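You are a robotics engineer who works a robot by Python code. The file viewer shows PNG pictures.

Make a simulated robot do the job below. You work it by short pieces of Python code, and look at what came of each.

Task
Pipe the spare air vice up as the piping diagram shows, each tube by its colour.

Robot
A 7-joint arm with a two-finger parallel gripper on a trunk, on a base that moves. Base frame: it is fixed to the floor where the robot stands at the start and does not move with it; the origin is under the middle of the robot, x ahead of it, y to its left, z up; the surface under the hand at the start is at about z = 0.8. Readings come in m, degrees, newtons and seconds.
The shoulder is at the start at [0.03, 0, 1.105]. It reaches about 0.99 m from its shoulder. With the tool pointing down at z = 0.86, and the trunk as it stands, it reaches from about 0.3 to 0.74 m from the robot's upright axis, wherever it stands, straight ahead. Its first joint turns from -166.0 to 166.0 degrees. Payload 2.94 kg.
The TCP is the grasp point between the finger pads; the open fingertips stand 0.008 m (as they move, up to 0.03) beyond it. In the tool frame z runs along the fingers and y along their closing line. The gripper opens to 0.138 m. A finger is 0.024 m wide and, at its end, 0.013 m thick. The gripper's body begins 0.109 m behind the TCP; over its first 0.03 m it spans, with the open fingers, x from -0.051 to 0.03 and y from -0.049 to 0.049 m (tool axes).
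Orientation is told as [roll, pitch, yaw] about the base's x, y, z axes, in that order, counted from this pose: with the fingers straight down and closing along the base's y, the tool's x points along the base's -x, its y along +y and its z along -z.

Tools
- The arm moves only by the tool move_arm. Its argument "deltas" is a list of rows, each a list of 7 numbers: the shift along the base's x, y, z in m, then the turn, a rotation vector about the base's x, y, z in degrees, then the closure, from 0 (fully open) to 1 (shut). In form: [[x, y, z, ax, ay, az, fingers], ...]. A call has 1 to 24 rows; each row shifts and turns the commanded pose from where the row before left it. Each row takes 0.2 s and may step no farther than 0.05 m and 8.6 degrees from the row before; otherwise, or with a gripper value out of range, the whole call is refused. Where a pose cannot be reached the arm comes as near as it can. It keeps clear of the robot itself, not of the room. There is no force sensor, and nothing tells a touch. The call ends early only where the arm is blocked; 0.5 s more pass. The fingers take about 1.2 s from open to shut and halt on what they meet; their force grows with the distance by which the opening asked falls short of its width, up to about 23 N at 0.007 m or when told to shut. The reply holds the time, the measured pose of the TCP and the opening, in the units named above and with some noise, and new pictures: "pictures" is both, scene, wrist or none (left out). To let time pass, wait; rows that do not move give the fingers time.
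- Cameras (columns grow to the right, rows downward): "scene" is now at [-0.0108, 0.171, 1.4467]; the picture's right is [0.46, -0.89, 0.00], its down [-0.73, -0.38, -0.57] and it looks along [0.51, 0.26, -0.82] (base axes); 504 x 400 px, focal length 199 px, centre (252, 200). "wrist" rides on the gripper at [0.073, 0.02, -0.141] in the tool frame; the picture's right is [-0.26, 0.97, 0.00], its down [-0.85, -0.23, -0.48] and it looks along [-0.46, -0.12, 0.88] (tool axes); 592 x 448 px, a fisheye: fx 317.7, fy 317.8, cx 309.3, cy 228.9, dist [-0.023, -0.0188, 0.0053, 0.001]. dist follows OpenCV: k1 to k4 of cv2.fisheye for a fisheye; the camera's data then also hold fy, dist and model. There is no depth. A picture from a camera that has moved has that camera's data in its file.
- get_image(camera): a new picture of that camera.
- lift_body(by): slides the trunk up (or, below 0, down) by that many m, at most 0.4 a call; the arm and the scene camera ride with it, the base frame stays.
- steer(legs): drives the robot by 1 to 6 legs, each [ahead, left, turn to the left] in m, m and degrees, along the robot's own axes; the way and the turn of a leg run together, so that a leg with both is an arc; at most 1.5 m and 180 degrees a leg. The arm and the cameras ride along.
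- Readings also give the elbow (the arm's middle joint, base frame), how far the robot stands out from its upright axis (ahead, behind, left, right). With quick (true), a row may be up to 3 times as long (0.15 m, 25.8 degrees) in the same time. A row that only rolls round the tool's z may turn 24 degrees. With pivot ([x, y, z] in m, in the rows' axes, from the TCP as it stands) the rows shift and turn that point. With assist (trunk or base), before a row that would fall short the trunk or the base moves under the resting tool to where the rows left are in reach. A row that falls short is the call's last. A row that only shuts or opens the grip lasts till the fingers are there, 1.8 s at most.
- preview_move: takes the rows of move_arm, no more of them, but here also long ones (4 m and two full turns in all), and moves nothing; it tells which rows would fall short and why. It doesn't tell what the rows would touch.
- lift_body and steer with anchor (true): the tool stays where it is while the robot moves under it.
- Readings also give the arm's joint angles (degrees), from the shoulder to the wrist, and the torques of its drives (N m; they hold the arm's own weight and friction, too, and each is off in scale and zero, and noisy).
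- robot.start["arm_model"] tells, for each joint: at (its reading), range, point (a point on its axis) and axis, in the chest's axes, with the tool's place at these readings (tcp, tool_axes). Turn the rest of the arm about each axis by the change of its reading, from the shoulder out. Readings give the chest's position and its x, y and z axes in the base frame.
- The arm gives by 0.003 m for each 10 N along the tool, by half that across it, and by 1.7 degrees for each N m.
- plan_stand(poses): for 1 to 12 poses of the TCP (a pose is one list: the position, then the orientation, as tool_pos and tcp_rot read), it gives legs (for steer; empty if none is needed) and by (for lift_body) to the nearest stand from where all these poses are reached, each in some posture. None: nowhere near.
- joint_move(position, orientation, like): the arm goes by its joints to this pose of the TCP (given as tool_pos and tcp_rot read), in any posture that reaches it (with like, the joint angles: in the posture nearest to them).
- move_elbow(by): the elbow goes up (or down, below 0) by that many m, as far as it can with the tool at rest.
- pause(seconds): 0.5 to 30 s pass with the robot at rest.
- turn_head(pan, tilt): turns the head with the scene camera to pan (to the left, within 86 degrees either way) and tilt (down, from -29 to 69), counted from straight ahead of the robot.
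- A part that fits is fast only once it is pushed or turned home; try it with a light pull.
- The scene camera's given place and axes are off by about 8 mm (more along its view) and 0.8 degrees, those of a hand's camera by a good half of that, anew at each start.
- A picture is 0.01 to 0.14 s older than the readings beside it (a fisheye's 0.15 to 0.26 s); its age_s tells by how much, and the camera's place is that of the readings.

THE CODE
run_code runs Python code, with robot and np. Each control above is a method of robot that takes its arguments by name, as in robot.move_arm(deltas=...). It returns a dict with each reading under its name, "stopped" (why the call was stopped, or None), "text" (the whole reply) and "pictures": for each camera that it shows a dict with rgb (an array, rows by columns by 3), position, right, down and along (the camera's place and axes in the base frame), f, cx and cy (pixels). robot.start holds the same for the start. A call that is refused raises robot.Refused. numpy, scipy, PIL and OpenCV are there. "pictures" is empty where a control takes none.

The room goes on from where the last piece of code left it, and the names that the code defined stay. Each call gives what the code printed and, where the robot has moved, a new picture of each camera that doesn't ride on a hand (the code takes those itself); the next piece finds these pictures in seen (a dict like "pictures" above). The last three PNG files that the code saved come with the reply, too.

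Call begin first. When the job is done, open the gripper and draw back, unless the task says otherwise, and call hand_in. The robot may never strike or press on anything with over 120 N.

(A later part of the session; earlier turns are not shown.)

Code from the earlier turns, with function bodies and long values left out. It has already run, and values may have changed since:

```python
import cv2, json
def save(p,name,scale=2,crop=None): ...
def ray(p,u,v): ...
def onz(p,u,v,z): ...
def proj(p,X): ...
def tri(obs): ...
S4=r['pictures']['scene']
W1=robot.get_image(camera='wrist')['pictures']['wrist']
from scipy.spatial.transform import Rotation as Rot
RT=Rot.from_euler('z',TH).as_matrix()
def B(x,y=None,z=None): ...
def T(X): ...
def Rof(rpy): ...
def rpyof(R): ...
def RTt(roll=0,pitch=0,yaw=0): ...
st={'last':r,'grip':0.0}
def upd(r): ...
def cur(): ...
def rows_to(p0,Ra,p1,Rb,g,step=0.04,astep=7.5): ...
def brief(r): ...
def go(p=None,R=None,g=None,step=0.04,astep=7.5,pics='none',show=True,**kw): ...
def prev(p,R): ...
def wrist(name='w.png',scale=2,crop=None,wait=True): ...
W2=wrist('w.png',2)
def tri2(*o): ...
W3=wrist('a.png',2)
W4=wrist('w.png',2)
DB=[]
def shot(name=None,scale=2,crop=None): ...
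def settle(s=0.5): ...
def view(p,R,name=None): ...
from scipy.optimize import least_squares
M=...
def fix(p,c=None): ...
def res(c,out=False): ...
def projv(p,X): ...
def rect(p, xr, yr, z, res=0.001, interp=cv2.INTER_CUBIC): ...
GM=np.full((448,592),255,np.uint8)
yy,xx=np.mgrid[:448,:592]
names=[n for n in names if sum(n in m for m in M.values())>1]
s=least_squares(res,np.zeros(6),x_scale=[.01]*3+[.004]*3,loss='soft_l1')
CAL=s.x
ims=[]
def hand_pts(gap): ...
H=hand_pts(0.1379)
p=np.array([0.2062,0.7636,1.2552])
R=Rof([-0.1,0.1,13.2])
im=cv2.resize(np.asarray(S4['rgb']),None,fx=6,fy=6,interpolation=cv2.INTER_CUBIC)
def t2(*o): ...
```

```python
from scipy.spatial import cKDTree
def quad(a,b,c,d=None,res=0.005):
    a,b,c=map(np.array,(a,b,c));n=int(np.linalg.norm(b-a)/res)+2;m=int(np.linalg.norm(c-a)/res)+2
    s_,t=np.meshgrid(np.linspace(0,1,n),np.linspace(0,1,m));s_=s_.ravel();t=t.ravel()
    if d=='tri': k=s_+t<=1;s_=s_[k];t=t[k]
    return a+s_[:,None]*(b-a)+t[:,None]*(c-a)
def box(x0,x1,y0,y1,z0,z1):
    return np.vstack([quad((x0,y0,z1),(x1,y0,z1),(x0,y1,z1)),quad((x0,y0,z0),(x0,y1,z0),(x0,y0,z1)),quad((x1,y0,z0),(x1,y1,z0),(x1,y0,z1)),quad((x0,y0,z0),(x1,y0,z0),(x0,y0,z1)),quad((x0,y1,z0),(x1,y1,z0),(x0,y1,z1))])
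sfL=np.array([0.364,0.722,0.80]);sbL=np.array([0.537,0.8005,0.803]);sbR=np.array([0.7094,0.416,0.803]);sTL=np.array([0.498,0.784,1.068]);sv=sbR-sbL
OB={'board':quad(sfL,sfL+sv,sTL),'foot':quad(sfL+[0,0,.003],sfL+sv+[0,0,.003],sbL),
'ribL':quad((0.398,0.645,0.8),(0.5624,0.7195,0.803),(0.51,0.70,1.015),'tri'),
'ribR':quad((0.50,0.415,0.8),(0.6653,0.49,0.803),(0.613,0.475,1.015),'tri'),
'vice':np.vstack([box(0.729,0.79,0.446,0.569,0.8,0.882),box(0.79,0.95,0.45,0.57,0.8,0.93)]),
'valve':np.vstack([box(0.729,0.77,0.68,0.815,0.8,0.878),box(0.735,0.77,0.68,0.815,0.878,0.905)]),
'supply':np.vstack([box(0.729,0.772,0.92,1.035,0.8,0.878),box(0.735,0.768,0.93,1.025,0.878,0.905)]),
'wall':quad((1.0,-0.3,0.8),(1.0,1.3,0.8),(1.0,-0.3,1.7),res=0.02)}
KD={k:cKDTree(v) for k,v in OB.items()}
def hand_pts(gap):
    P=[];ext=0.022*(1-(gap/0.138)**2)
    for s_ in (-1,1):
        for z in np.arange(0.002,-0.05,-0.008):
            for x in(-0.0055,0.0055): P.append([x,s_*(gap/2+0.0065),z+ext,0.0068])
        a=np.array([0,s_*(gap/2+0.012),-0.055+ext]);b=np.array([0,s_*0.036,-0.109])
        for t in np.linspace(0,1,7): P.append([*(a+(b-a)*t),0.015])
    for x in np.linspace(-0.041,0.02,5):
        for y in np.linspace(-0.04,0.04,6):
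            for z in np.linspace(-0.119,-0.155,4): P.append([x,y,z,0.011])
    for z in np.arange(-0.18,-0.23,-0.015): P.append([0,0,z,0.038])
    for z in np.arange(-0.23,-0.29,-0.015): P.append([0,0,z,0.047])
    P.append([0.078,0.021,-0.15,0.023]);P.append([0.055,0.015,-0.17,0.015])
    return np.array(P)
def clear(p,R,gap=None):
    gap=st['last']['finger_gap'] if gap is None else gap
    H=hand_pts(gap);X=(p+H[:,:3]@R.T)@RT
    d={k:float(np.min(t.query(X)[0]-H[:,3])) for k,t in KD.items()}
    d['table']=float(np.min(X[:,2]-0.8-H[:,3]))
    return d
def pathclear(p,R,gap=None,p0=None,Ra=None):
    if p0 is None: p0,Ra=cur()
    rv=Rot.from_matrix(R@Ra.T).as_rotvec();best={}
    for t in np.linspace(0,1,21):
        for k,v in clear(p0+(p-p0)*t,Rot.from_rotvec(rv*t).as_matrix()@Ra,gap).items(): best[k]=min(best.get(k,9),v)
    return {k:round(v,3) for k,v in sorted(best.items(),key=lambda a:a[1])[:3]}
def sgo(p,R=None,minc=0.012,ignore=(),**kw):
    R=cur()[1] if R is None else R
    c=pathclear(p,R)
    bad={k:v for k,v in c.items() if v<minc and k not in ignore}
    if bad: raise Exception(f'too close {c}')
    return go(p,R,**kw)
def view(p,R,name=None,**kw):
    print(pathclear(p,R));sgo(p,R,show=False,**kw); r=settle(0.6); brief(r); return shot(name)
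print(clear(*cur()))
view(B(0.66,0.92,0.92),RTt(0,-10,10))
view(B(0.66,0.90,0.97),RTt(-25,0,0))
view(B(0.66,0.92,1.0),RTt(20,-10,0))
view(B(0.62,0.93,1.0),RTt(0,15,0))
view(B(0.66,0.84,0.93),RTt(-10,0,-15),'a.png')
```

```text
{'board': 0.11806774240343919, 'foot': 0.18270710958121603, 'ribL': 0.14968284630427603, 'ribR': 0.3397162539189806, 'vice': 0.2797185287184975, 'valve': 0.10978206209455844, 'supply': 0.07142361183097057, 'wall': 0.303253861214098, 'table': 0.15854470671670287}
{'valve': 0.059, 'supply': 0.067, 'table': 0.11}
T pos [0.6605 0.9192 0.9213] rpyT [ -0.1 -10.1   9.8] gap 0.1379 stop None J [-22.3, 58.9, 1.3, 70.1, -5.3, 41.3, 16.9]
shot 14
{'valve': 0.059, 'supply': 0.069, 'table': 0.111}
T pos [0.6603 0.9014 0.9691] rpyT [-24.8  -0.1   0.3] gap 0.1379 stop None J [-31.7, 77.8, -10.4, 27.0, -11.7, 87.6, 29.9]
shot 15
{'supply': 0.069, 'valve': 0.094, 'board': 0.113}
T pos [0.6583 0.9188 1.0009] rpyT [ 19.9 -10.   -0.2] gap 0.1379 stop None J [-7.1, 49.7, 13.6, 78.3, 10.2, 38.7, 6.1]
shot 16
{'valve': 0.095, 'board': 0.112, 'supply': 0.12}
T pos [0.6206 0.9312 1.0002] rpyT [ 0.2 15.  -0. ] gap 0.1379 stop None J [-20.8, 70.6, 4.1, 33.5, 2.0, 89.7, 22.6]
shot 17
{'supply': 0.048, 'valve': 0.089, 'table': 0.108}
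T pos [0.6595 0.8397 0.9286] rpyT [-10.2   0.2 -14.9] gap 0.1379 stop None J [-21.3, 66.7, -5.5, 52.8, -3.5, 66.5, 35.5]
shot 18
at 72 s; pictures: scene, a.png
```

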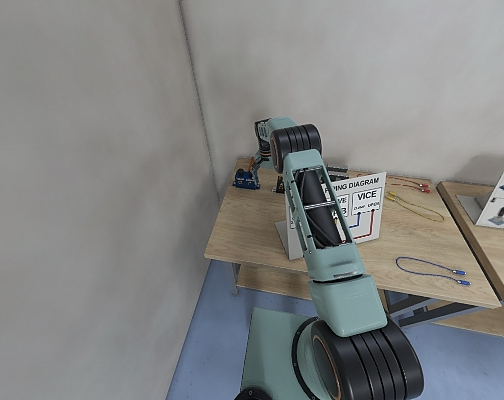

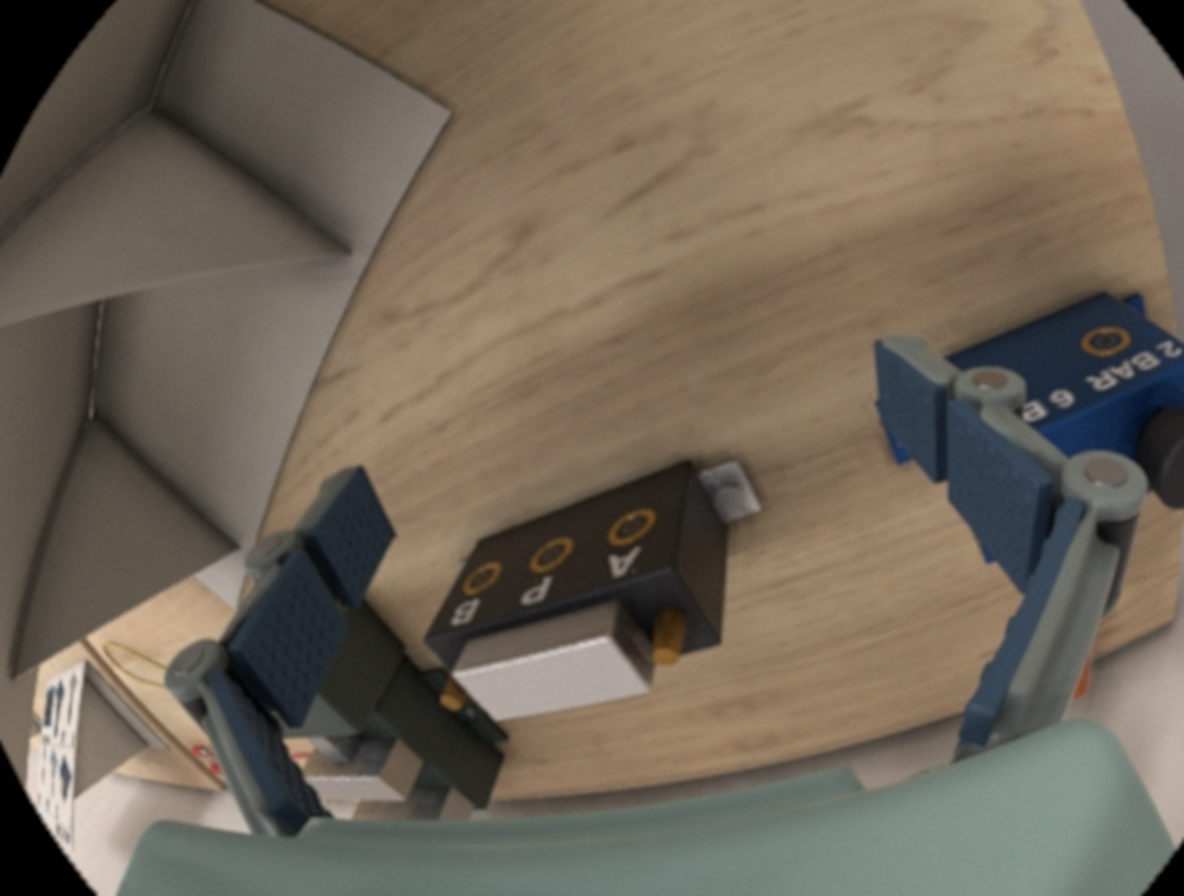

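```python
def graytop(p,xr,yr,z,res):
    im,uv=rect(p,xr,yr,z,res)
    m=cv2.remap(GM,uv[...,0],uv[...,1],cv2.INTER_NEAREST)>0
    f=im.astype(np.float32)
    wood=(f[...,0]>f[...,2]*1.28)&(f[...,0]>80)&(f[...,1]>0.72*f[...,0])&(f[...,2]>0.5*f[...,0])
    m=cv2.erode((m&wood).astype(np.uint8),np.ones((3,3)))>0
    g=np.log(f.mean(2)+1);mf=m.astype(np.float32)
    g=cv2.GaussianBlur(g*mf,(0,0),1.0)/(cv2.GaussianBlur(mf,(0,0),1.0)+1e-6)-cv2.GaussianBlur(g*mf,(0,0),7)/(cv2.GaussianBlur(mf,(0,0),7)+1e-6)
    return g*mf,m
def matches(ids,xr,yr,z,res=0.001,h=22,sr=6,stepp=30):
    G={i:graytop(fix(DB[i]),xr,yr,z,res) for i in ids};out=[]
    Hh,Ww=G[ids[0]][0].shape
    for r_ in range(h+sr,Hh-h-sr,stepp):
        for c_ in range(h+sr,Ww-h-sr,stepp):
            ok=[i for i in ids if G[i][1][r_-h-sr:r_+h+sr+1,c_-h-sr:c_+h+sr+1].mean()>0.995]
            if len(ok)<3: continue
            X=B(xr[1]-r_*res,yr[1]-c_*res,z)
            ok.sort(key=lambda i:np.linalg.norm(DB[i]['position']-X)**2/abs(DB[i]['position'][2]-z))
            ref=ok[0];t=G[ref][0][r_-h:r_+h+1,c_-h:c_+h+1];obs=[(ref,projv(fix(DB[ref]),X))]
            for i in ok[1:]:
                c=cv2.matchTemplate(G[i][0][r_-h-sr:r_+h+sr+1,c_-h-sr:c_+h+sr+1],t,cv2.TM_CCOEFF_NORMED)
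                a,b=np.unravel_index(c.argmax(),c.shape)
                if c[a,b]<0.75 or min(a,b)==0 or max(a,b)==2*sr: continue
                Hs=np.array([[c[a+1,b]+c[a-1,b]-2*c[a,b],(c[a+1,b+1]+c[a-1,b-1]-c[a+1,b-1]-c[a-1,b+1])/4],[0,c[a,b+1]+c[a,b-1]-2*c[a,b]]]);Hs[1,0]=Hs[0,1]
                if np.linalg.eigvalsh(Hs).max()>-0.012: continue
                d=-np.linalg.solve(Hs,[(c[a+1,b]-c[a-1,b])/2,(c[a,b+1]-c[a,b-1])/2])
                Xi=B(xr[1]-(r_+a-sr+d[0])*res,yr[1]-(c_+b-sr+d[1])*res,z)
                obs.append((i,projv(fix(DB[i]),Xi)))
            if len(obs)>=3: out.append(obs)
    return out
ids=list(range(6,19))
MM=matches(ids,(0.36,0.97),(0.58,1.07),0.8)
print(len(MM),sum(map(len,MM)),np.bincount([i for o in MM for i,_ in o]))
def rays_cam(p,uv):
    xd=(uv[:,0]-p['cx'])/p['f'];yd=(uv[:,1]-p['cy'])/p['fy'];td=np.hypot(xd,yd);k=p['dist'];t=td.copy()
    for _ in range(20): t=td/(1+k[0]*t**2+k[1]*t**4+k[2]*t**6+k[3]*t**8)
    return np.stack([xd*np.sin(t)/td,yd*np.sin(t)/td,np.cos(t)],1)
CT_pos=np.mean([DB[i]['tool'][1].T@(DB[i]['position']-DB[i]['tool'][0]) for i in range(len(DB))],0)
CT_R=Rot.from_matrix([DB[i]['tool'][1].T@np.array([DB[i]['right'],DB[i]['down'],DB[i]['along']]).T for i in range(len(DB))]).mean().as_matrix()
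def fromtool(w):
    q=dict(w);p,R=w['tool'];q['position']=p+R@CT_pos;q['right'],q['down'],q['along']=(R@CT_R).T;return q
def solve(MM,ids,src,per=False):
    pid=np.array([k for k,o in enumerate(MM) for _ in o]);vid=np.array([ids.index(i) for o in MM for i,_ in o]);uv=np.array([u for o in MM for _,u in o])
    rc=rays_cam(DB[6],uv);cnt=np.bincount(pid)
    def f(x):
        F=[fix(src(DB[i]),x[:6]+(x[7+6*k:13+6*k] if per else 0)) for k,i in enumerate(ids)]
        Rs=np.array([np.array([q['right'],q['down'],q['along']]).T for q in F]);Os=np.array([q['position'] for q in F])
        d=np.einsum('nij,nj->ni',Rs[vid],rc);o=Os[vid];X=o+d*((x[6]-o[:,2])/d[:,2])[:,None]
        mean=np.stack([np.bincount(pid,X[:,k])/cnt for k in(0,1)],1)
        e=(X[:,:2]-mean[pid]).ravel()*1000
        if per: e=np.r_[e/0.4,(x[7:].reshape(-1,6)/np.array([.002]*3+[.0007]*3)).ravel()]
        return e
    x0=np.r_[CAL,0.8,np.zeros(6*len(ids)) if per else []]
    s=least_squares(f,x0,x_scale=0.003,loss='soft_l1',f_scale=1.0)
    print('rot',np.degrees(s.x[:3]),'shift',s.x[3:6],'z',s.x[6],'rms',np.std(s.fun),'med',np.median(abs(s.fun)))
    return s
sA=solve(MM,ids,lambda w:w);sB=solve(MM,ids,fromtool)
sC=solve(MM,ids,lambda w:w,True);print(sC.x[7:].reshape(-1,6)*[57.3,57.3,57.3,1000,1000,1000])
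sD=solve(MM,ids,fromtool,True);print(sD.x[7:].reshape(-1,6)*[57.3,57.3,57.3,1000,1000,1000])
```

```text
120 865 [ 0  0  0  0  0  0 92 75 89 64 75 78 65 32 53 60 61 72 49]
rot [ 0.5741  0.2291 -0.5844] shift [-0.0002  0.0004  0.0054] z 0.8009863229664468 rms 0.45450116174995464 med 0.30768232072864166
rot [ 0.5558  0.1143 -0.5543] shift [ 0.0009 -0.0009  0.0066] z 0.7964147487523947 rms 0.6127025904467954 med 0.453788422390633
rot [ 0.5754  0.1465 -0.3708] shift [0.0001 0.0008 0.0061] z 0.803182520465663 rms 0.29753010437214367 med 0.15577014767467756
[[ 0.0565 -0.0986 -0.0596  0.0382 -0.1638  0.3629]
 [ 0.0375  0.0153 -0.0673  0.1024 -0.3767 -0.5731]
 [ 0.0424 -0.0073 -0.0555  0.1385  0.4898 -0.5867]
 [ 0.0283  0.0703 -0.0888 -0.8021  0.0876  0.4705]
 [ 0.1075 -0.1381  0.0181  0.8675  0.3891  0.0485]
 [ 0.0187 -0.0778 -0.0384 -0.0158 -0.2632  0.7183]
 [-0.0979  0.0368  0.0319  0.3897 -0.1267  0.2136]
 [-0.0735  0.0441  0.0514 -0.1596 -0.072  -0.5694]
 [-0.0244 -0.0525  0.034   0.6712  0.681   0.0054]
 [ 0.0095  0.0462 -0.0006 -0.4822 -0.8341  0.2149]
 [-0.0785  0.0605  0.0471 -0.2594 -0.0238 -0.4875]
 [-0.0083  0.0155  0.0388 -0.1089 -0.0338  0.7499]
 [-0.0273  0.0194  0.0697 -0.2068  0.2215 -0.5972]]
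rot [ 0.5605  0.1278 -0.3298] shift [0.0004 0.     0.0068] z 0.7998170330926258 rms 0.29904769518464197 med 0.15219586272478824
[[-0.0016 -0.0306 -0.0273 -0.5206  0.0435  0.074 ]
 [-0.0014  0.0039 -0.0148 -0.0762  0.2671 -0.6665]
 [ 0.15    0.0314  0.0024  0.3685  0.0048 -0.208 ]
 [-0.0017  0.0934  0.0413  0.2894 -0.0294  0.1049]
 [ 0.0385 -0.0643  0.0193 -0.0216  0.2734 -0.979 ]
 [ 0.0356 -0.088  -0.0334  0.0903 -1.1734  0.8272]
 [-0.052  -0.0413 -0.0843 -0.6122 -0.7582  0.2679]
 [-0.1427 -0.0472  0.1115  0.115  -0.0171 -0.6636]
 [-0.0605  0.0079 -0.0764 -0.0077 -0.0513 -0.7705]
 [-0.0226 -0.031  -0.0581 -0.6294 -0.4422  0.2551]
 [ 0.0155  0.0787  0.0529  0.2043  0.2514  0.6505]
 [-0.0018  0.0291  0.0517  0.6151  0.6877  0.6858]
 [ 0.0448  0.0708  0.0215 -0.0031  0.342   0.0838]]
at 72 s; pictures: none, as the robot has not moved
```

```python
def avgsrc(w):
    if 'tool' not in w: return w
    a=fromtool(w);q=dict(w)
    for k in('position','right','down','along'): q[k]=(np.array(w[k])+a[k])/2
    return q
sE=solve(MM,ids,avgsrc);sE=solve(MM,ids,avgsrc,True)
CAL=sE.x[:6].copy()
def cam(i): return fix(avgsrc(DB[i] if isinstance(i,(int,np.integer)) else i))
for y,z,ro,ya in [(0.74,0.93,-15,-15),(0.66,0.93,-20,-15),(0.60,0.93,-20,-10),(0.55,0.92,-25,0)]:
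    for gap in(0.1379,0.02): print(y,gap,{k:round(v,3) for k,v in clear(B(0.68,y,z),RTt(ro,0,ya),gap).items() if v<0.06})
print('insert poses')
for y in (0.476,0.538,0.705):
  for ro in (0,-15,-25,-35):
    R=RTt(ro,0,0);p=B(0.69,y,0.843)-R[:,2]*0.022
    print(y,ro,{k:round(v,3) for k,v in clear(p,R,0.014).items() if v<0.06})
```

```text
rot [ 0.5645  0.1745 -0.574 ] shift [ 0.0004 -0.0002  0.0059] z 0.7987281570651144 rms 0.3783680340704211 med 0.24267944886958992
rot [ 0.5692  0.1399 -0.3587] shift [0.0003 0.0004 0.0063] z 0.8012525961653344 rms 0.2892824395391629 med 0.15475653386165522
0.74 0.1379 {'valve': 0.024}
0.74 0.02 {'valve': 0.04}
0.66 0.1379 {'valve': 0.024}
0.66 0.02 {'valve': 0.042}
0.6 0.1379 {'board': 0.043, 'ribR': 0.054, 'valve': 0.032}
0.6 0.02 {'board': 0.043, 'vice': 0.051}
0.55 0.1379 {'board': 0.016, 'ribR': 0.038, 'vice': 0.059, 'valve': 0.056}
0.55 0.02 {'board': 0.016, 'ribR': 0.047, 'vice': 0.038}
insert poses
0.476 0 {'board': -0.009, 'foot': 0.031, 'ribR': -0.001, 'vice': 0.027, 'table': 0.034}
0.476 -15 {'board': 0.012, 'foot': 0.029, 'ribR': 0.022, 'vice': 0.025, 'table': 0.031}
0.476 -25 {'board': 0.028, 'foot': 0.027, 'ribR': 0.021, 'vice': 0.024, 'table': 0.029}
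0.476 -35 {'board': 0.046, 'foot': 0.025, 'ribR': 0.021, 'vice': 0.024, 'table': 0.027}
0.538 0 {'board': 0.013, 'foot': 0.037, 'ribR': 0.04, 'vice': 0.027, 'table': 0.034}
0.538 -15 {'board': 0.034, 'foot': 0.04, 'ribR': 0.041, 'vice': 0.025, 'table': 0.031}
0.538 -25 {'board': 0.05, 'foot': 0.039, 'ribR': 0.042, 'vice': 0.025, 'valve': 0.056, 'table': 0.029}
0.538 -35 {'foot': 0.037, 'ribR': 0.043, 'vice': 0.027, 'valve': 0.031, 'table': 0.027}
0.705 0 {'valve': 0.027, 'table': 0.034}
0.705 -15 {'valve': 0.026, 'table': 0.031}
0.705 -25 {'valve': 0.025, 'table': 0.029}
0.705 -35 {'valve': 0.02, 'table': 0.027}
at 72 s; pictures: none, as the robot has not moved
```

```python
def grip(g,wait=0.5,show=True):
    st['grip']=g
    r=upd(robot.move_arm(deltas=[[0,0,0,0,0,0,float(g)]],pictures='none'))
    if wait: r=settle(wait)
    if show: print('grip',g,'gap',r['finger_gap'])
    return r['finger_gap']
FG={}
for g in(0.6,0.75,0.85,0.9,1.0):
    gap=grip(g);FG[g]=(gap,shot())
ims=[cv2.resize(np.asarray(FG[g][1]['rgb'])[150:400,180:430],None,fx=3,fy=3,interpolation=cv2.INTER_CUBIC) for g in(0.75,0.85,0.9,1.0)]
save(np.vstack([np.hstack(ims[:2]),np.hstack(ims[2:])]),'a.png',1)
```

```text
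grip 0.6 gap 0.0549
shot 19
grip 0.75 gap 0.0345
shot 20
grip 0.85 gap 0.0207
shot 21
grip 0.9 gap 0.0139
shot 22
grip 1.0 gap 0.0
shot 23
at 78 s; pictures: scene, a.png
```

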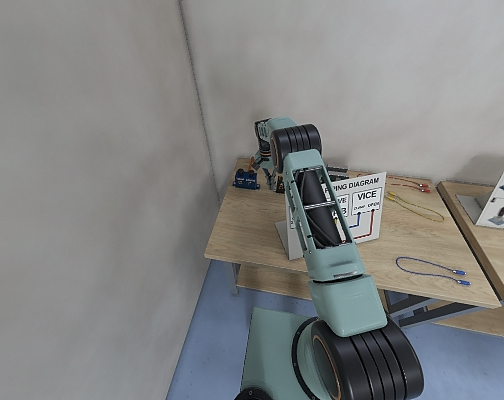

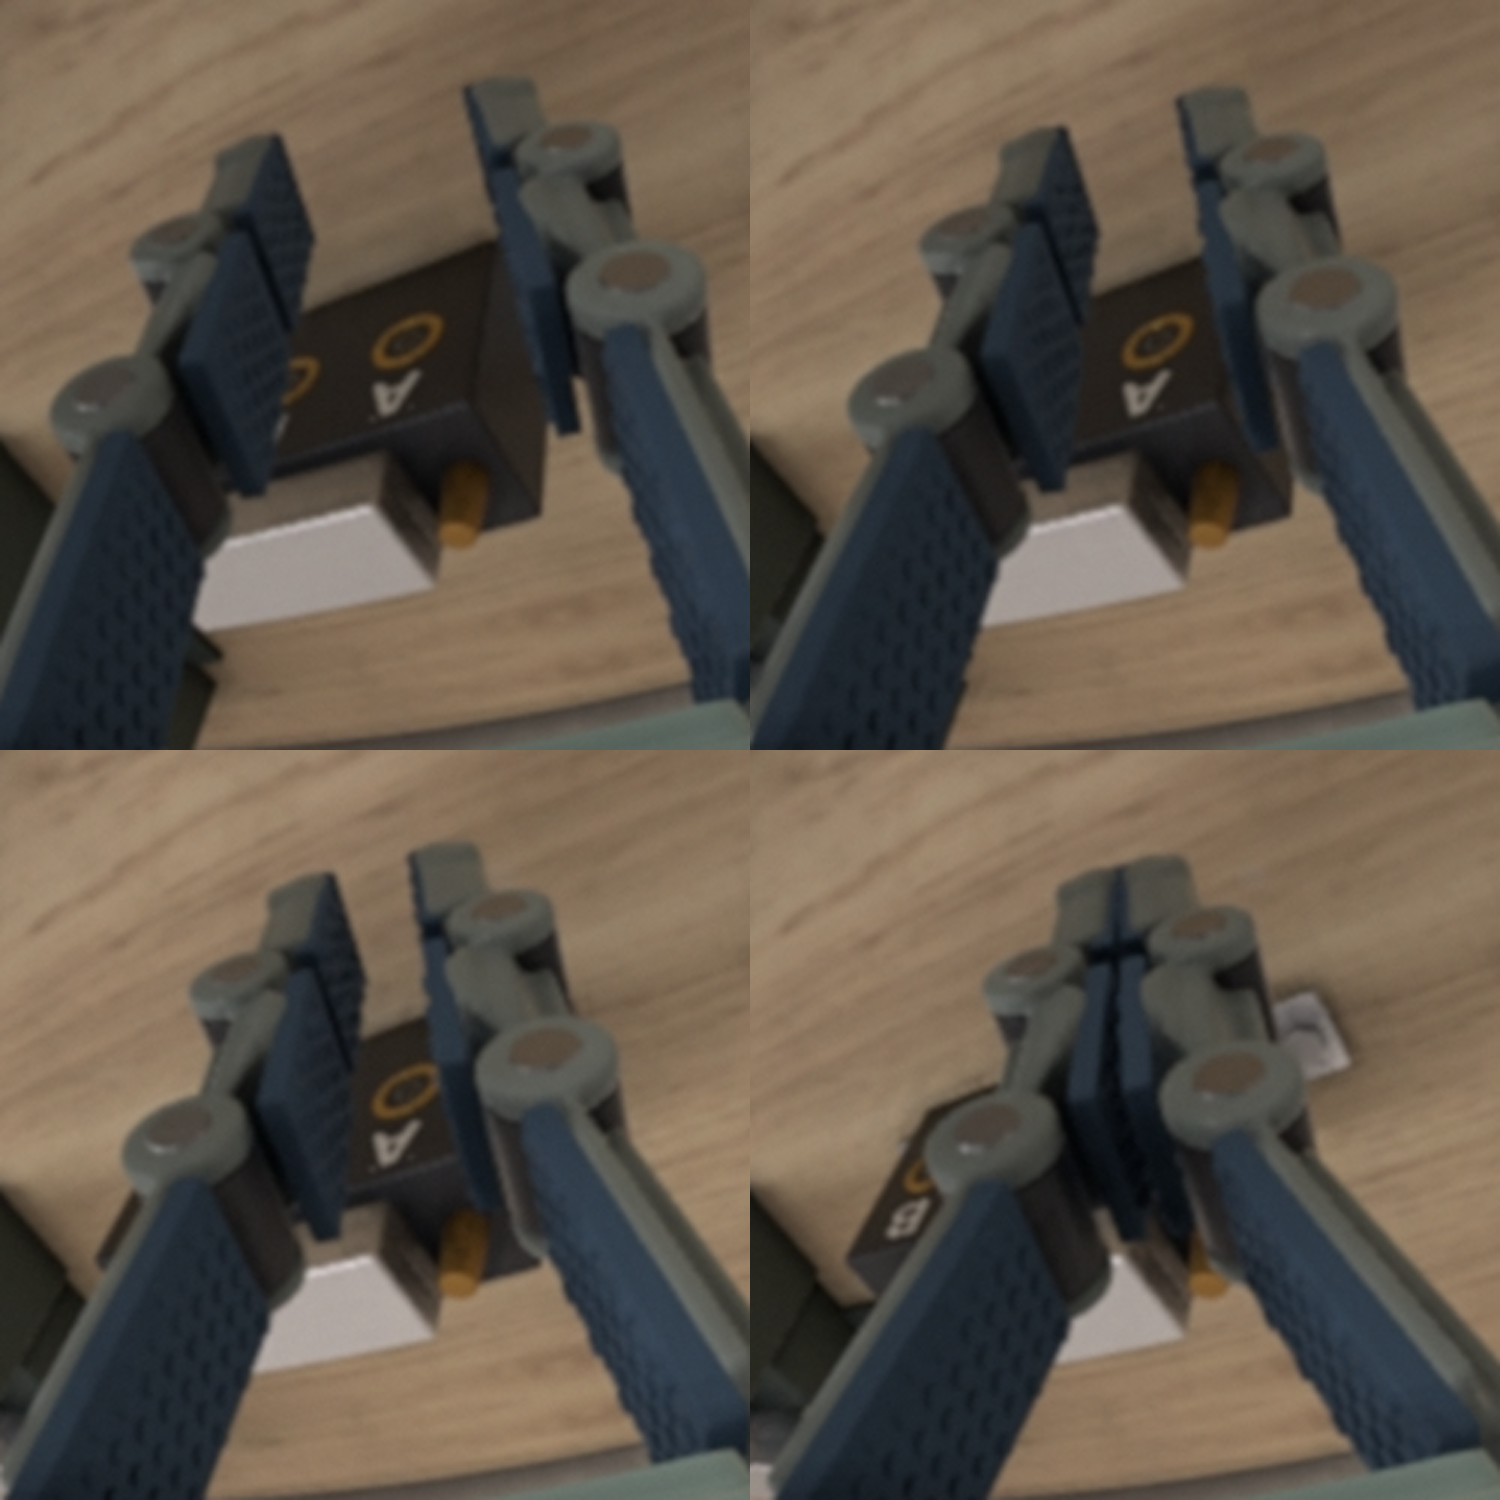

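```python
TC=fix(dict(position=CT_pos,right=CT_R[:,0],down=CT_R[:,1],along=CT_R[:,2],f=317.7,fy=317.8,cx=309.3,cy=228.9,dist=DB[6]['dist'],model='fisheye'))
print(TC['position'])
def onplane(p,u,v,ax,val):
    o,d=ray(p,u,v);return o+d*(val-o[ax])/d[ax]
def c3(u,v,k): return ((u-750*(k%2))/3+180-.5,(v-750*(k//2))/3+150-.5)
for nm,uv,y in [('openL',(180.5,232.5),-.069),('openR',(437,170.5),.069),('openLfar',(197.5,267.5),-.069),('.75L',c3(278,133,0),-.01725),('.75R',c3(463,87,0),.01725),('.75Lfar',c3(316,241,0),-.01725),('.85L',c3(1064,126,1),-.0104),('.85R',c3(1175,99,1),.0104),('.85Lfar',c3(1100,233,1),-.0104),('.9L',c3(331,872,2),-.007),('.9R',c3(407,854,2),.007),('.9Lfar',c3(367,979,2),-.007),('1',c3(1119,867,3),0)]:
    print(nm,'x=',onplane(TC,*uv,0,-0.012 if 'far' in nm else 0.012),'y=',onplane(TC,*uv,1,y))
grip(0.6)
view(B(0.675,0.76,0.90),RTt(-15,0,-10))
view(B(0.675,0.70,0.90),RTt(-15,0,0),'a.png')
view(B(0.68,0.60,0.92),RTt(-22,0,-15),'b.png')
```

```text
[ 0.0692  0.0187 -0.1359]
openL x= [ 0.012  -0.0691  0.007 ] y= [ 0.0121 -0.069   0.0068]
openR x= [0.012  0.0687 0.0065] y= [0.0116 0.069  0.0074]
openLfar x= [-0.012  -0.0697  0.0077] y= [-0.0114 -0.069   0.0066]
.75L x= [ 0.012  -0.018   0.0284] y= [ 0.0132 -0.0173  0.0251]
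.75R x= [0.012  0.0172 0.0284] y= [0.0123 0.0173 0.0274]
.75Lfar x= [-0.012  -0.0179  0.0293] y= [-0.0107 -0.0173  0.0265]
.85L x= [ 0.012  -0.0109  0.0272] y= [ 0.0129 -0.0104  0.0245]
.85R x= [0.012  0.0101 0.0268] y= [0.0142 0.0104 0.0205]
.85Lfar x= [-0.012  -0.0109  0.0293] y= [-0.0107 -0.0104  0.0265]
.9L x= [ 0.012  -0.0076  0.027 ] y= [ 0.0133 -0.007   0.0232]
.9R x= [0.012  0.0067 0.0265] y= [0.0134 0.007  0.0225]
.9Lfar x= [-0.012  -0.0074  0.0293] y= [-0.0106 -0.007   0.0265]
1 x= [ 0.012  -0.0004  0.0246] y= [0.0131 0.     0.0215]
grip 0.6 gap 0.0557
{'valve': 0.037, 'table': 0.065, 'supply': 0.074}
T pos [0.6758 0.7595 0.9004] rpyT [-14.9  -0.1 -10.4] gap 0.0557 stop None J [-17.1, 69.8, -7.5, 52.3, -7.1, 64.4, 28.1]
shot 24
{'valve': 0.036, 'board': 0.062, 'table': 0.065}
T pos [0.6762 0.701  0.9015] rpyT [-14.9   0.    0.4] gap 0.0557 stop None J [-12.6, 65.1, -6.7, 62.2, -10.4, 55.7, 15.6]
shot 25
{'valve': 0.036, 'vice': 0.053, 'board': 0.057}
T pos [0.6806 0.6011 0.9178] rpyT [-22.   -0.1 -15.2] gap 0.0557 stop None J [-8.2, 69.2, -12.7, 53.0, -9.9, 65.5, 23.0]
shot 26
at 84 s; pictures: scene, a.png, b.png
```

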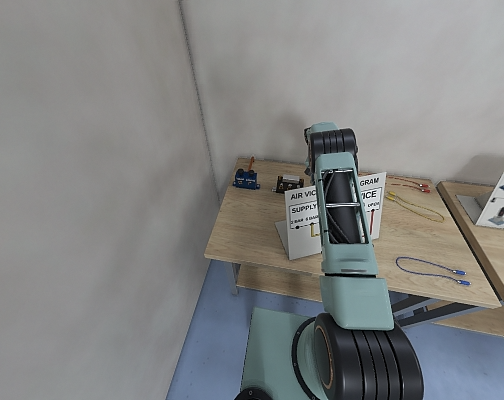

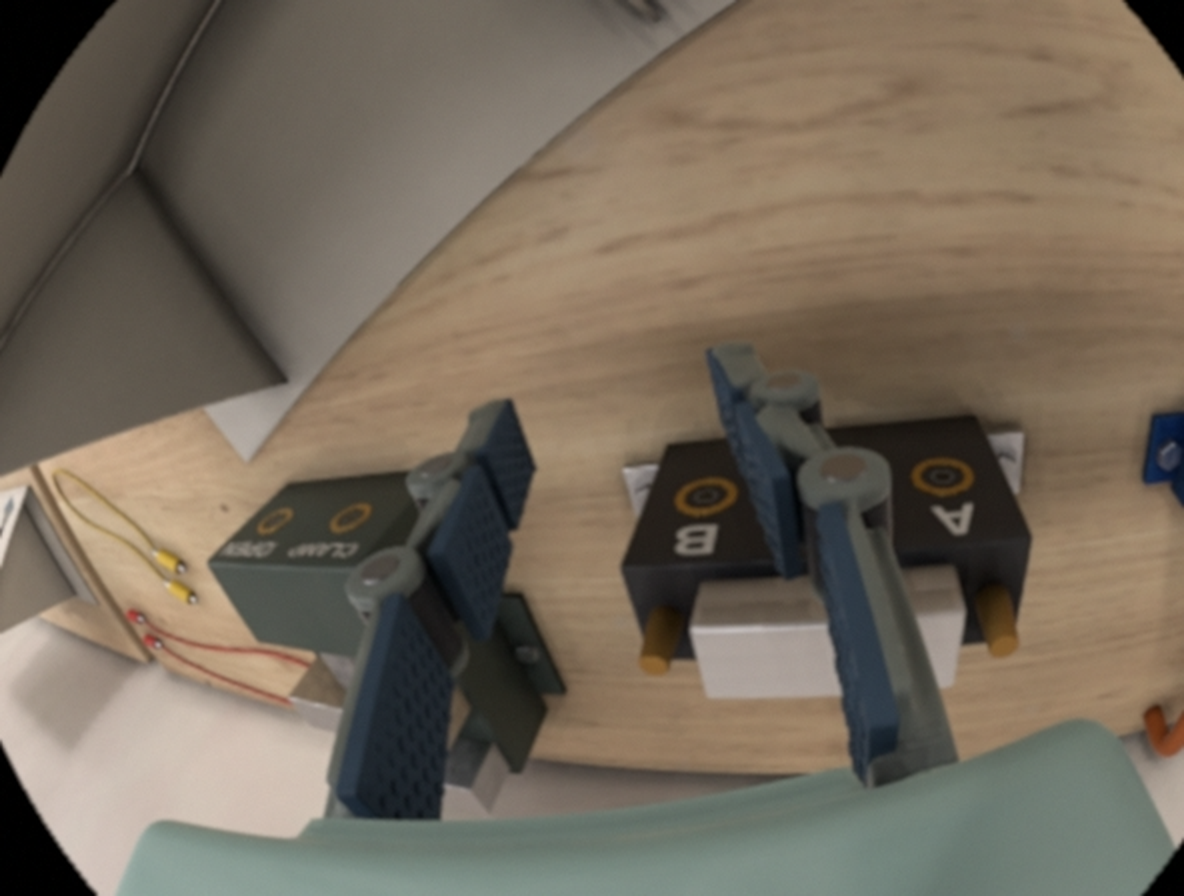

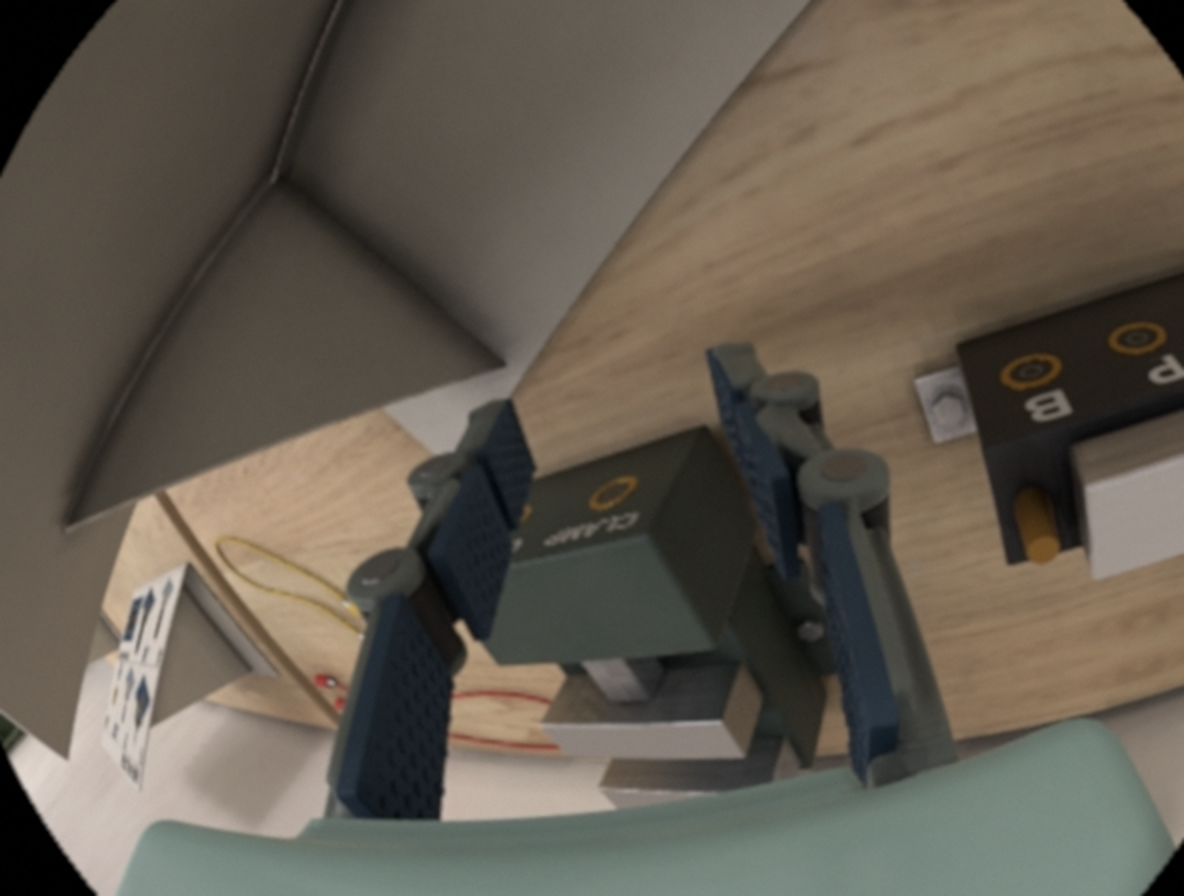

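```python
def t2(*o):
    X,e=tri([(cam(p),u/2-.5,v/2-.5) for p,u,v in o]); return T(X),np.array(e).tolist()
print('ribR apex',t2((7,1171,678),(26,67,528),(18,12,676)))
print('ribR foot',t2((25,288,381),(26,506,365),(18,240,548)))
print('ribR root',t2((25,134,171),(26,277,178),(18,92,418)))
print('sTR',t2((26,68,760),(0,59,540),(13,54,731)))
print('sbR',t2((25,247,461),(13,196,576),(18,235,607)))
print('jaw',t2((25,445,783),(26,601,789)),t2((25,494,812),(26,773,776)))
print('jaw1',t2((25,291,698),(26,542,720)))
view(B(0.675,0.60,0.885),RTt(-25,0,5),'a.png')
view(B(0.68,0.555,0.885),RTt(-30,0,-10),'b.png')
```

```text
ribR apex (array([0.6084, 0.4732, 1.0047]), [[0.4, -0.5], [-0.6, -3.8], [0.1, 1.3]])
ribR foot (array([0.664 , 0.4905, 0.803 ]), [[-0.1, -0.1], [-0.3, -0.4], [0.3, 0.3]])
ribR root (array([0.5087, 0.4249, 0.8099]), [[-0.7, -0.3], [0.2, -0.0], [0.5, 0.1]])
sTR (array([0.6541, 0.4008, 1.038 ]), [[2.6, -34.4], [2.6, -20.3], [14.6, 33.9]])
sbR (array([0.7059, 0.4162, 0.8   ]), [[-0.1, -1.2], [0.0, 0.3], [0.4, 0.5]])
jaw (array([0.4303, 0.8823, 1.138 ]), [[1511.2, -3272.5], [404.2, -2887.6]]) (array([0.8658, 0.5742, 0.8985]), [[-6.6, -8.6], [8.4, 8.5]])
jaw1 (array([0.815 , 0.46  , 0.8911]), [[-0.6, -1.2], [0.8, 1.2]])
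{'vice': 0.038, 'board': 0.039, 'valve': 0.045}
T pos [0.6734 0.5988 0.8862] rpyT [-25.1   0.2   5.2] gap 0.0557 stop None J [-11.4, 66.1, -13.0, 67.5, -17.8, 49.0, 12.8]
shot 27
{'ribR': 0.033, 'vice': 0.034, 'board': 0.036}
T pos [0.6805 0.5533 0.884 ] rpyT [-30.   -0.1 -10.3] gap 0.0557 stop None J [-8.8, 74.7, -16.7, 51.6, -14.7, 62.5, 21.4]
shot 28
at 87 s; pictures: scene, a.png, b.png
```

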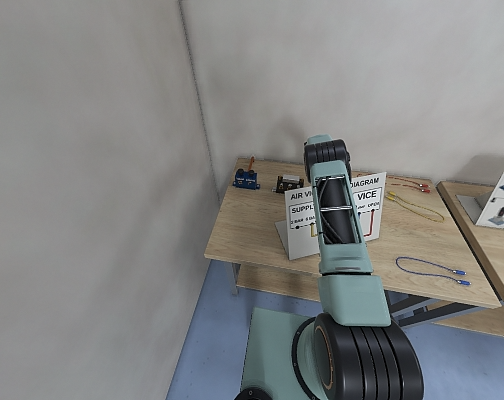

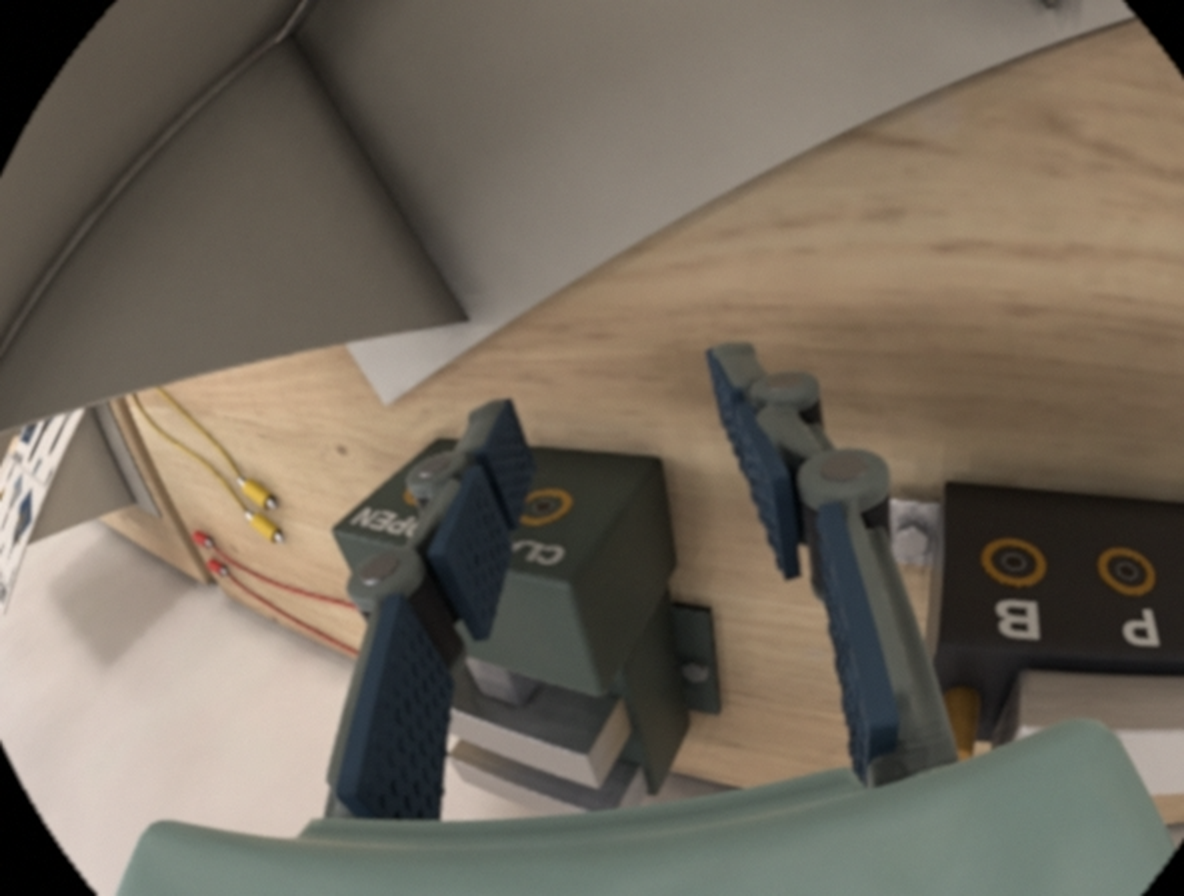

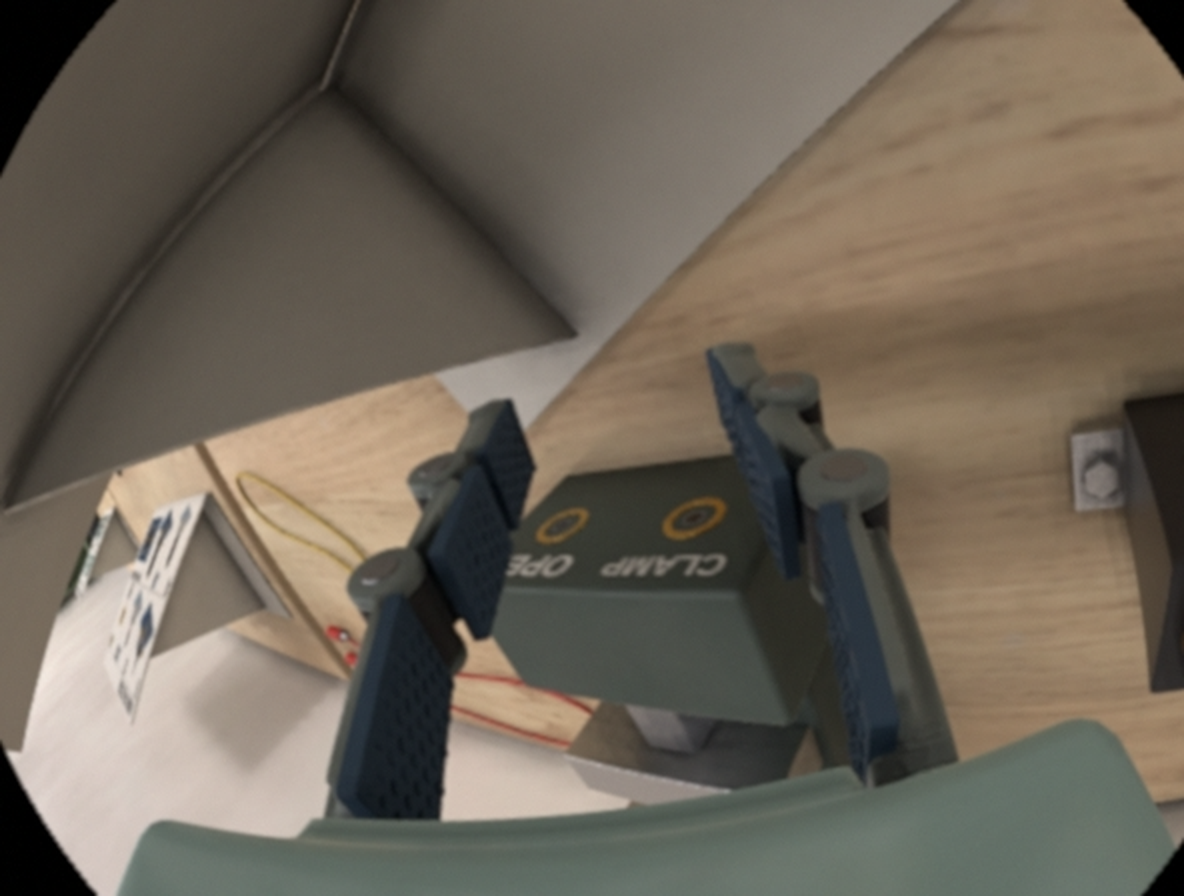

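```python
view(B(0.675,0.66,0.89),RTt(-20,0,-5))
view(B(0.67,0.80,0.89),RTt(-10,0,0))
def face(p,x,y0,z0,h=0.016,res=0.0002,hy=None):
    hy=hy or h
    ys=np.arange(y0+hy,y0-hy,-res);zs=np.arange(z0+h,z0-h,-res);Y,Z=np.meshgrid(ys,zs)
    uv=projv(p,np.stack([np.full_like(Y,x),Y,Z],-1)@RT.T).astype(np.float32)
    return cv2.remap(np.asarray(p['rgb']),uv[...,0],uv[...,1],cv2.INTER_CUBIC),Y,Z
def ringfit(p,X):
    im,Y,Z=face(p,*X);f=im.astype(float);s_=(f[...,0]-f[...,2])
    def m(c): 
        r_=np.hypot(Y-c[0],Z-c[1]);return np.exp(-((r_-0.0082)/0.0018)**2)
    def cost(c): a=m(c/1000);return -np.corrcoef(a.ravel(),s_.ravel())[0,1]
    from scipy.optimize import minimize
    o=minimize(cost,np.array(X[1:])*1000,method='Nelder-Mead',options=dict(xatol=.01,fatol=1e-5,initial_simplex=np.array(X[1:])*1000+np.array([[0,0],[1.5,0],[0,1.5]])))
    return o.x/1000,-o.fun,im
PORT={'OPEN':[0.729,0.4763,0.843],'CLAMP':[0.729,0.5376,0.843],'B':[0.729,0.705,0.843],'P':[0.729,0.747,0.843],'A':[0.729,0.789,0.843],'6':[0.729,0.9506,0.843],'2':[0.729,1.005,0.843]}
PORTOBS={}
for k,X in PORT.items():
    obs=[];used=[]
    for i in range(6,len(DB)):
        if 19<=i<=22: continue
        p=cam(i);uv=projv(p,B(X))
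        if not(10<uv[0]<580 and 10<uv[1]<400) or T(p['position'])[0]>0.66: continue
        c,sc,im=ringfit(p,X)
        if sc>0.72: obs.append((p,*projv(p,B(X[0],*c))));used.append((i,round(sc,2),np.round(c*1000,1).tolist()))
    if len(obs)>1:
        x,e=tri(obs);print(k,T(x),np.abs(e).max(),used);PORTOBS[k]=obs
    else: print(k,used)
save(np.hstack([face(cam(28),*PORT['CLAMP'])[0],face(cam(25),*PORT['B'])[0],face(cam(27),*PORT['B'])[0],face(cam(14),*PORT['6'])[0]]),'a.png',2)
```

```text
{'ribR': 0.032, 'vice': 0.033, 'valve': 0.037}
T pos [0.676  0.662  0.8911] rpyT [-19.9   0.   -4.9] gap 0.0557 stop None J [-12.9, 68.3, -10.7, 59.5, -11.3, 58.0, 19.9]
shot 29
{'valve': 0.038, 'table': 0.053, 'board': 0.067}
T pos [0.6695 0.7988 0.8895] rpyT [-10.2   0.    0.2] gap 0.0557 stop None J [-17.8, 67.7, -4.1, 57.8, -7.1, 57.7, 20.1]
shot 30
OPEN []
CLAMP [0.7262 0.5359 0.8424] 0.2 [(24, np.float64(0.72), [528.0, 837.2]), (26, np.float64(0.72), [531.8, 837.0])]
B []
P []
A [(29, np.float64(0.74), [790.0, 843.6])]
6 [(13, np.float64(0.73), [950.6, 842.8])]
2 [0.7279 1.0043 0.845 ] 0.3 [(13, np.float64(0.74), [1004.6, 843.3]), (14, np.float64(0.74), [1004.6, 843.6]), (18, np.float64(0.73), [1005.3, 843.3]), (23, np.float64(0.73), [1005.2, 843.3])]
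at 91 s; pictures: scene, a.png
```

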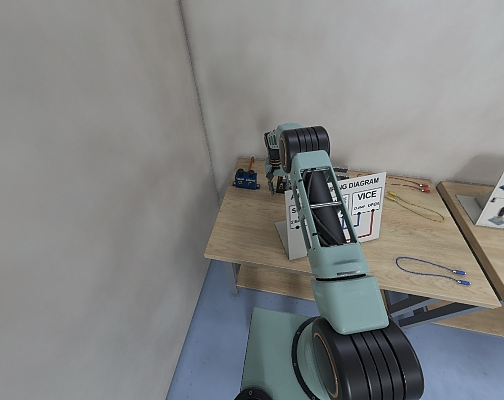

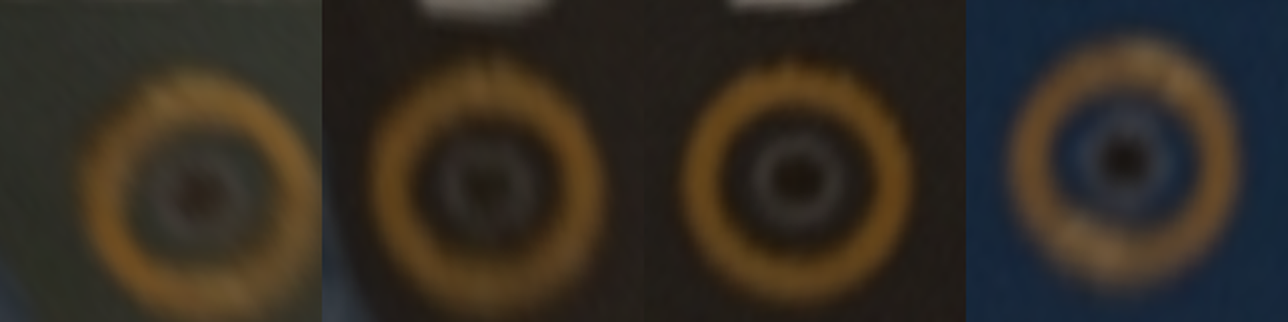

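```python
from scipy.optimize import minimize
def ringfit(p,X,rad=0.0097):
    im,Y,Z=face(p,*X,h=0.017,res=0.0003);f=im.astype(float);s_=(f[...,0]-f[...,2])
    def cost(c):
        r_=np.hypot(Y-c[0]/1000,Z-c[1]/1000);w=r_<0.0145
        a=np.exp(-((r_-rad)/0.002)**2);return -np.corrcoef(a[w],s_[w])[0,1]
    o=minimize(cost,np.array(X[1:])*1000,method='Nelder-Mead',options=dict(xatol=.01,fatol=1e-5,initial_simplex=np.array(X[1:])*1000+np.array([[0,0],[1.5,0],[0,1.5]])))
    return o.x/1000,-o.fun,im
PORT['CLAMP']=[0.7262,0.536,0.8425];PORT['OPEN']=[0.726,0.476,0.8425]
for it in range(2):
  for k,X in PORT.items():
    obs=[];used=[]
    for i in range(6,len(DB)):
        if 19<=i<=22: continue
        p=cam(i);uv=projv(p,B(X))
        if not(10<uv[0]<580 and 10<uv[1]<400) or T(p['position'])[0]>0.64: continue
        c,sc,im=ringfit(p,X)
        if sc>0.85: obs.append((p,*projv(p,B(X[0],*c))));used.append((i,float(round(sc,2)),np.round(c*1000,1).tolist()))
    if len(obs)>1:
        x,e=tri(obs);PORTOBS[k]=obs;PORT[k]=T(x)
        if it: print(k,T(x),np.abs(e).max(),used)
    else: print(k,used)
```

```text
OPEN [(28, 0.88, [476.1, 843.1])]
CLAMP [(28, 0.94, [536.7, 843.5])]
OPEN [(28, 0.88, [476.1, 843.1])]
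CLAMP [(28, 0.94, [536.7, 843.5])]
B [0.7268 0.7051 0.8434] 0.6 [(14, 0.87, [705.3, 843.2]), (24, 0.9, [704.3, 842.5]), (25, 0.95, [705.4, 843.7]), (26, 0.93, [705.0, 843.7]), (27, 0.98, [705.1, 843.6])]
P [0.7272 0.7473 0.8432] 1.9 [(14, 0.9, [747.2, 843.0]), (18, 0.86, [747.0, 842.6]), (24, 0.94, [746.5, 842.3]), (26, 0.93, [747.0, 843.6]), (27, 0.97, [747.1, 843.6]), (29, 0.96, [747.5, 845.4]), (30, 0.94, [747.2, 842.0])]
A [0.7274 0.7897 0.8436] 2.0 [(13, 0.87, [789.5, 843.3]), (18, 0.89, [789.5, 842.8]), (25, 0.96, [789.7, 843.6]), (29, 0.96, [789.2, 845.7]), (30, 0.96, [789.6, 842.2])]
6 [0.7277 0.9507 0.8443] 0.7 [(13, 0.9, [950.7, 844.5]), (14, 0.92, [950.5, 844.6]), (23, 0.9, [950.8, 844.7]), (30, 0.92, [951.0, 843.5])]
2 [0.7277 1.0043 0.845 ] 0.2 [(13, 0.9, [1004.3, 844.9]), (14, 0.9, [1004.1, 844.9]), (18, 0.88, [1004.3, 845.2]), (23, 0.87, [1004.3, 845.1])]
at 91 s; pictures: none, as the robot has not moved
```

```python
PORT['CLAMP']=np.array([0.7264,0.5368,0.8436]);PORT['OPEN']=np.array([0.7262,0.4765,0.8436])
for k in 'BPA6': PORT[k][2]=0.8438
def hand_pts(gap):
    P=[];tip=np.interp(gap,[0,0.014,0.035,0.06,0.1,0.138],[0.025,0.027,0.029,0.03,0.024,0.008])
    for s_ in (-1,1):
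        for z in np.arange(-0.0068,-0.06,-0.008):
            for x in(-0.0055,0.0055): P.append([x,s_*(gap/2+0.0065),z+tip,0.0068])
        P.append([0,s_*(gap/2+0.012),tip-0.028,0.013])
        a=np.array([0,s_*(gap/2+0.012),-0.06+tip]);b=np.array([0,s_*0.036,-0.109])
        for t in np.linspace(0,1,7): P.append([*(a+(b-a)*t),0.015])
    for x in np.linspace(-0.041,0.02,5):
        for y in np.linspace(-0.04,0.04,6):
            for z in np.linspace(-0.119,-0.155,4): P.append([x,y,z,0.011])
    for z in np.arange(-0.18,-0.23,-0.015): P.append([0,0,z,0.038])
    for z in np.arange(-0.23,-0.29,-0.015): P.append([0,0,z,0.047])
    P.append([0.078,0.021,-0.15,0.023]);P.append([0.055,0.015,-0.17,0.015])
    return np.array(P)
sgo(B(0.66,0.85,1.0),RTt(0,0,0))
sgo(B(0.62,0.80,1.20),RTt(0,0,0))
sgo(B(0.52,0.70,1.22),RTt(0,0,0),g=0.0)
def baseT(r=None):
    r=r or st['last'];b=r['robot x, y, heading'];return np.r_[T([b[0],b[1],0])[:2],b[2]-13.0]
def drive(x,y,**kw):
    b=baseT();a=np.radians(b[2]);d=np.array([x,y])-b[:2]
    d=np.array([[np.cos(a),np.sin(a)],[-np.sin(a),np.cos(a)]])@d
    t0=st['last']['time_s']
    r=upd(robot.steer(legs=[[float(d[0]),float(d[1]),0]],**kw));print('base',baseT(),'stop',r['stopped'],'dt',r['time_s']-t0);settle(0.6);brief(st['last']);return r
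drive(0.01,0.17)
r=upd(robot.turn_head(pan=0,tilt=55))
shot('w.png')
```

```text
T pos [0.6589 0.8514 1.0009] rpyT [ 0.  -0.2 -0.2] gap 0.0557 stop None J [-15.7, 55.2, 1.5, 62.5, -1.4, 62.2, 17.6]
T pos [0.6186 0.7975 1.2   ] rpyT [ 0.1  0.2 -0.3] gap 0.0557 stop None J [-11.7, 36.2, 1.5, 63.3, -0.8, 80.5, 13.4]
T pos [0.5215 0.7009 1.2203] rpyT [0.1 0.2 0.4] gap 0.1376 stop None J [-3.9, 16.5, -0.1, 90.5, 0.1, 73.1, 3.6]
base [0.0099 0.1618 0.2   ] stop None dt 5.0
T pos [0.5186 0.1985 1.2193] rpyT [0.1 0.3 0.6] gap 0.1376 stop None J [-3.9, 16.5, -0.1, 90.5, 0.1, 73.1, 3.6]
shot 31
at 103 s; pictures: scene, w.png
```

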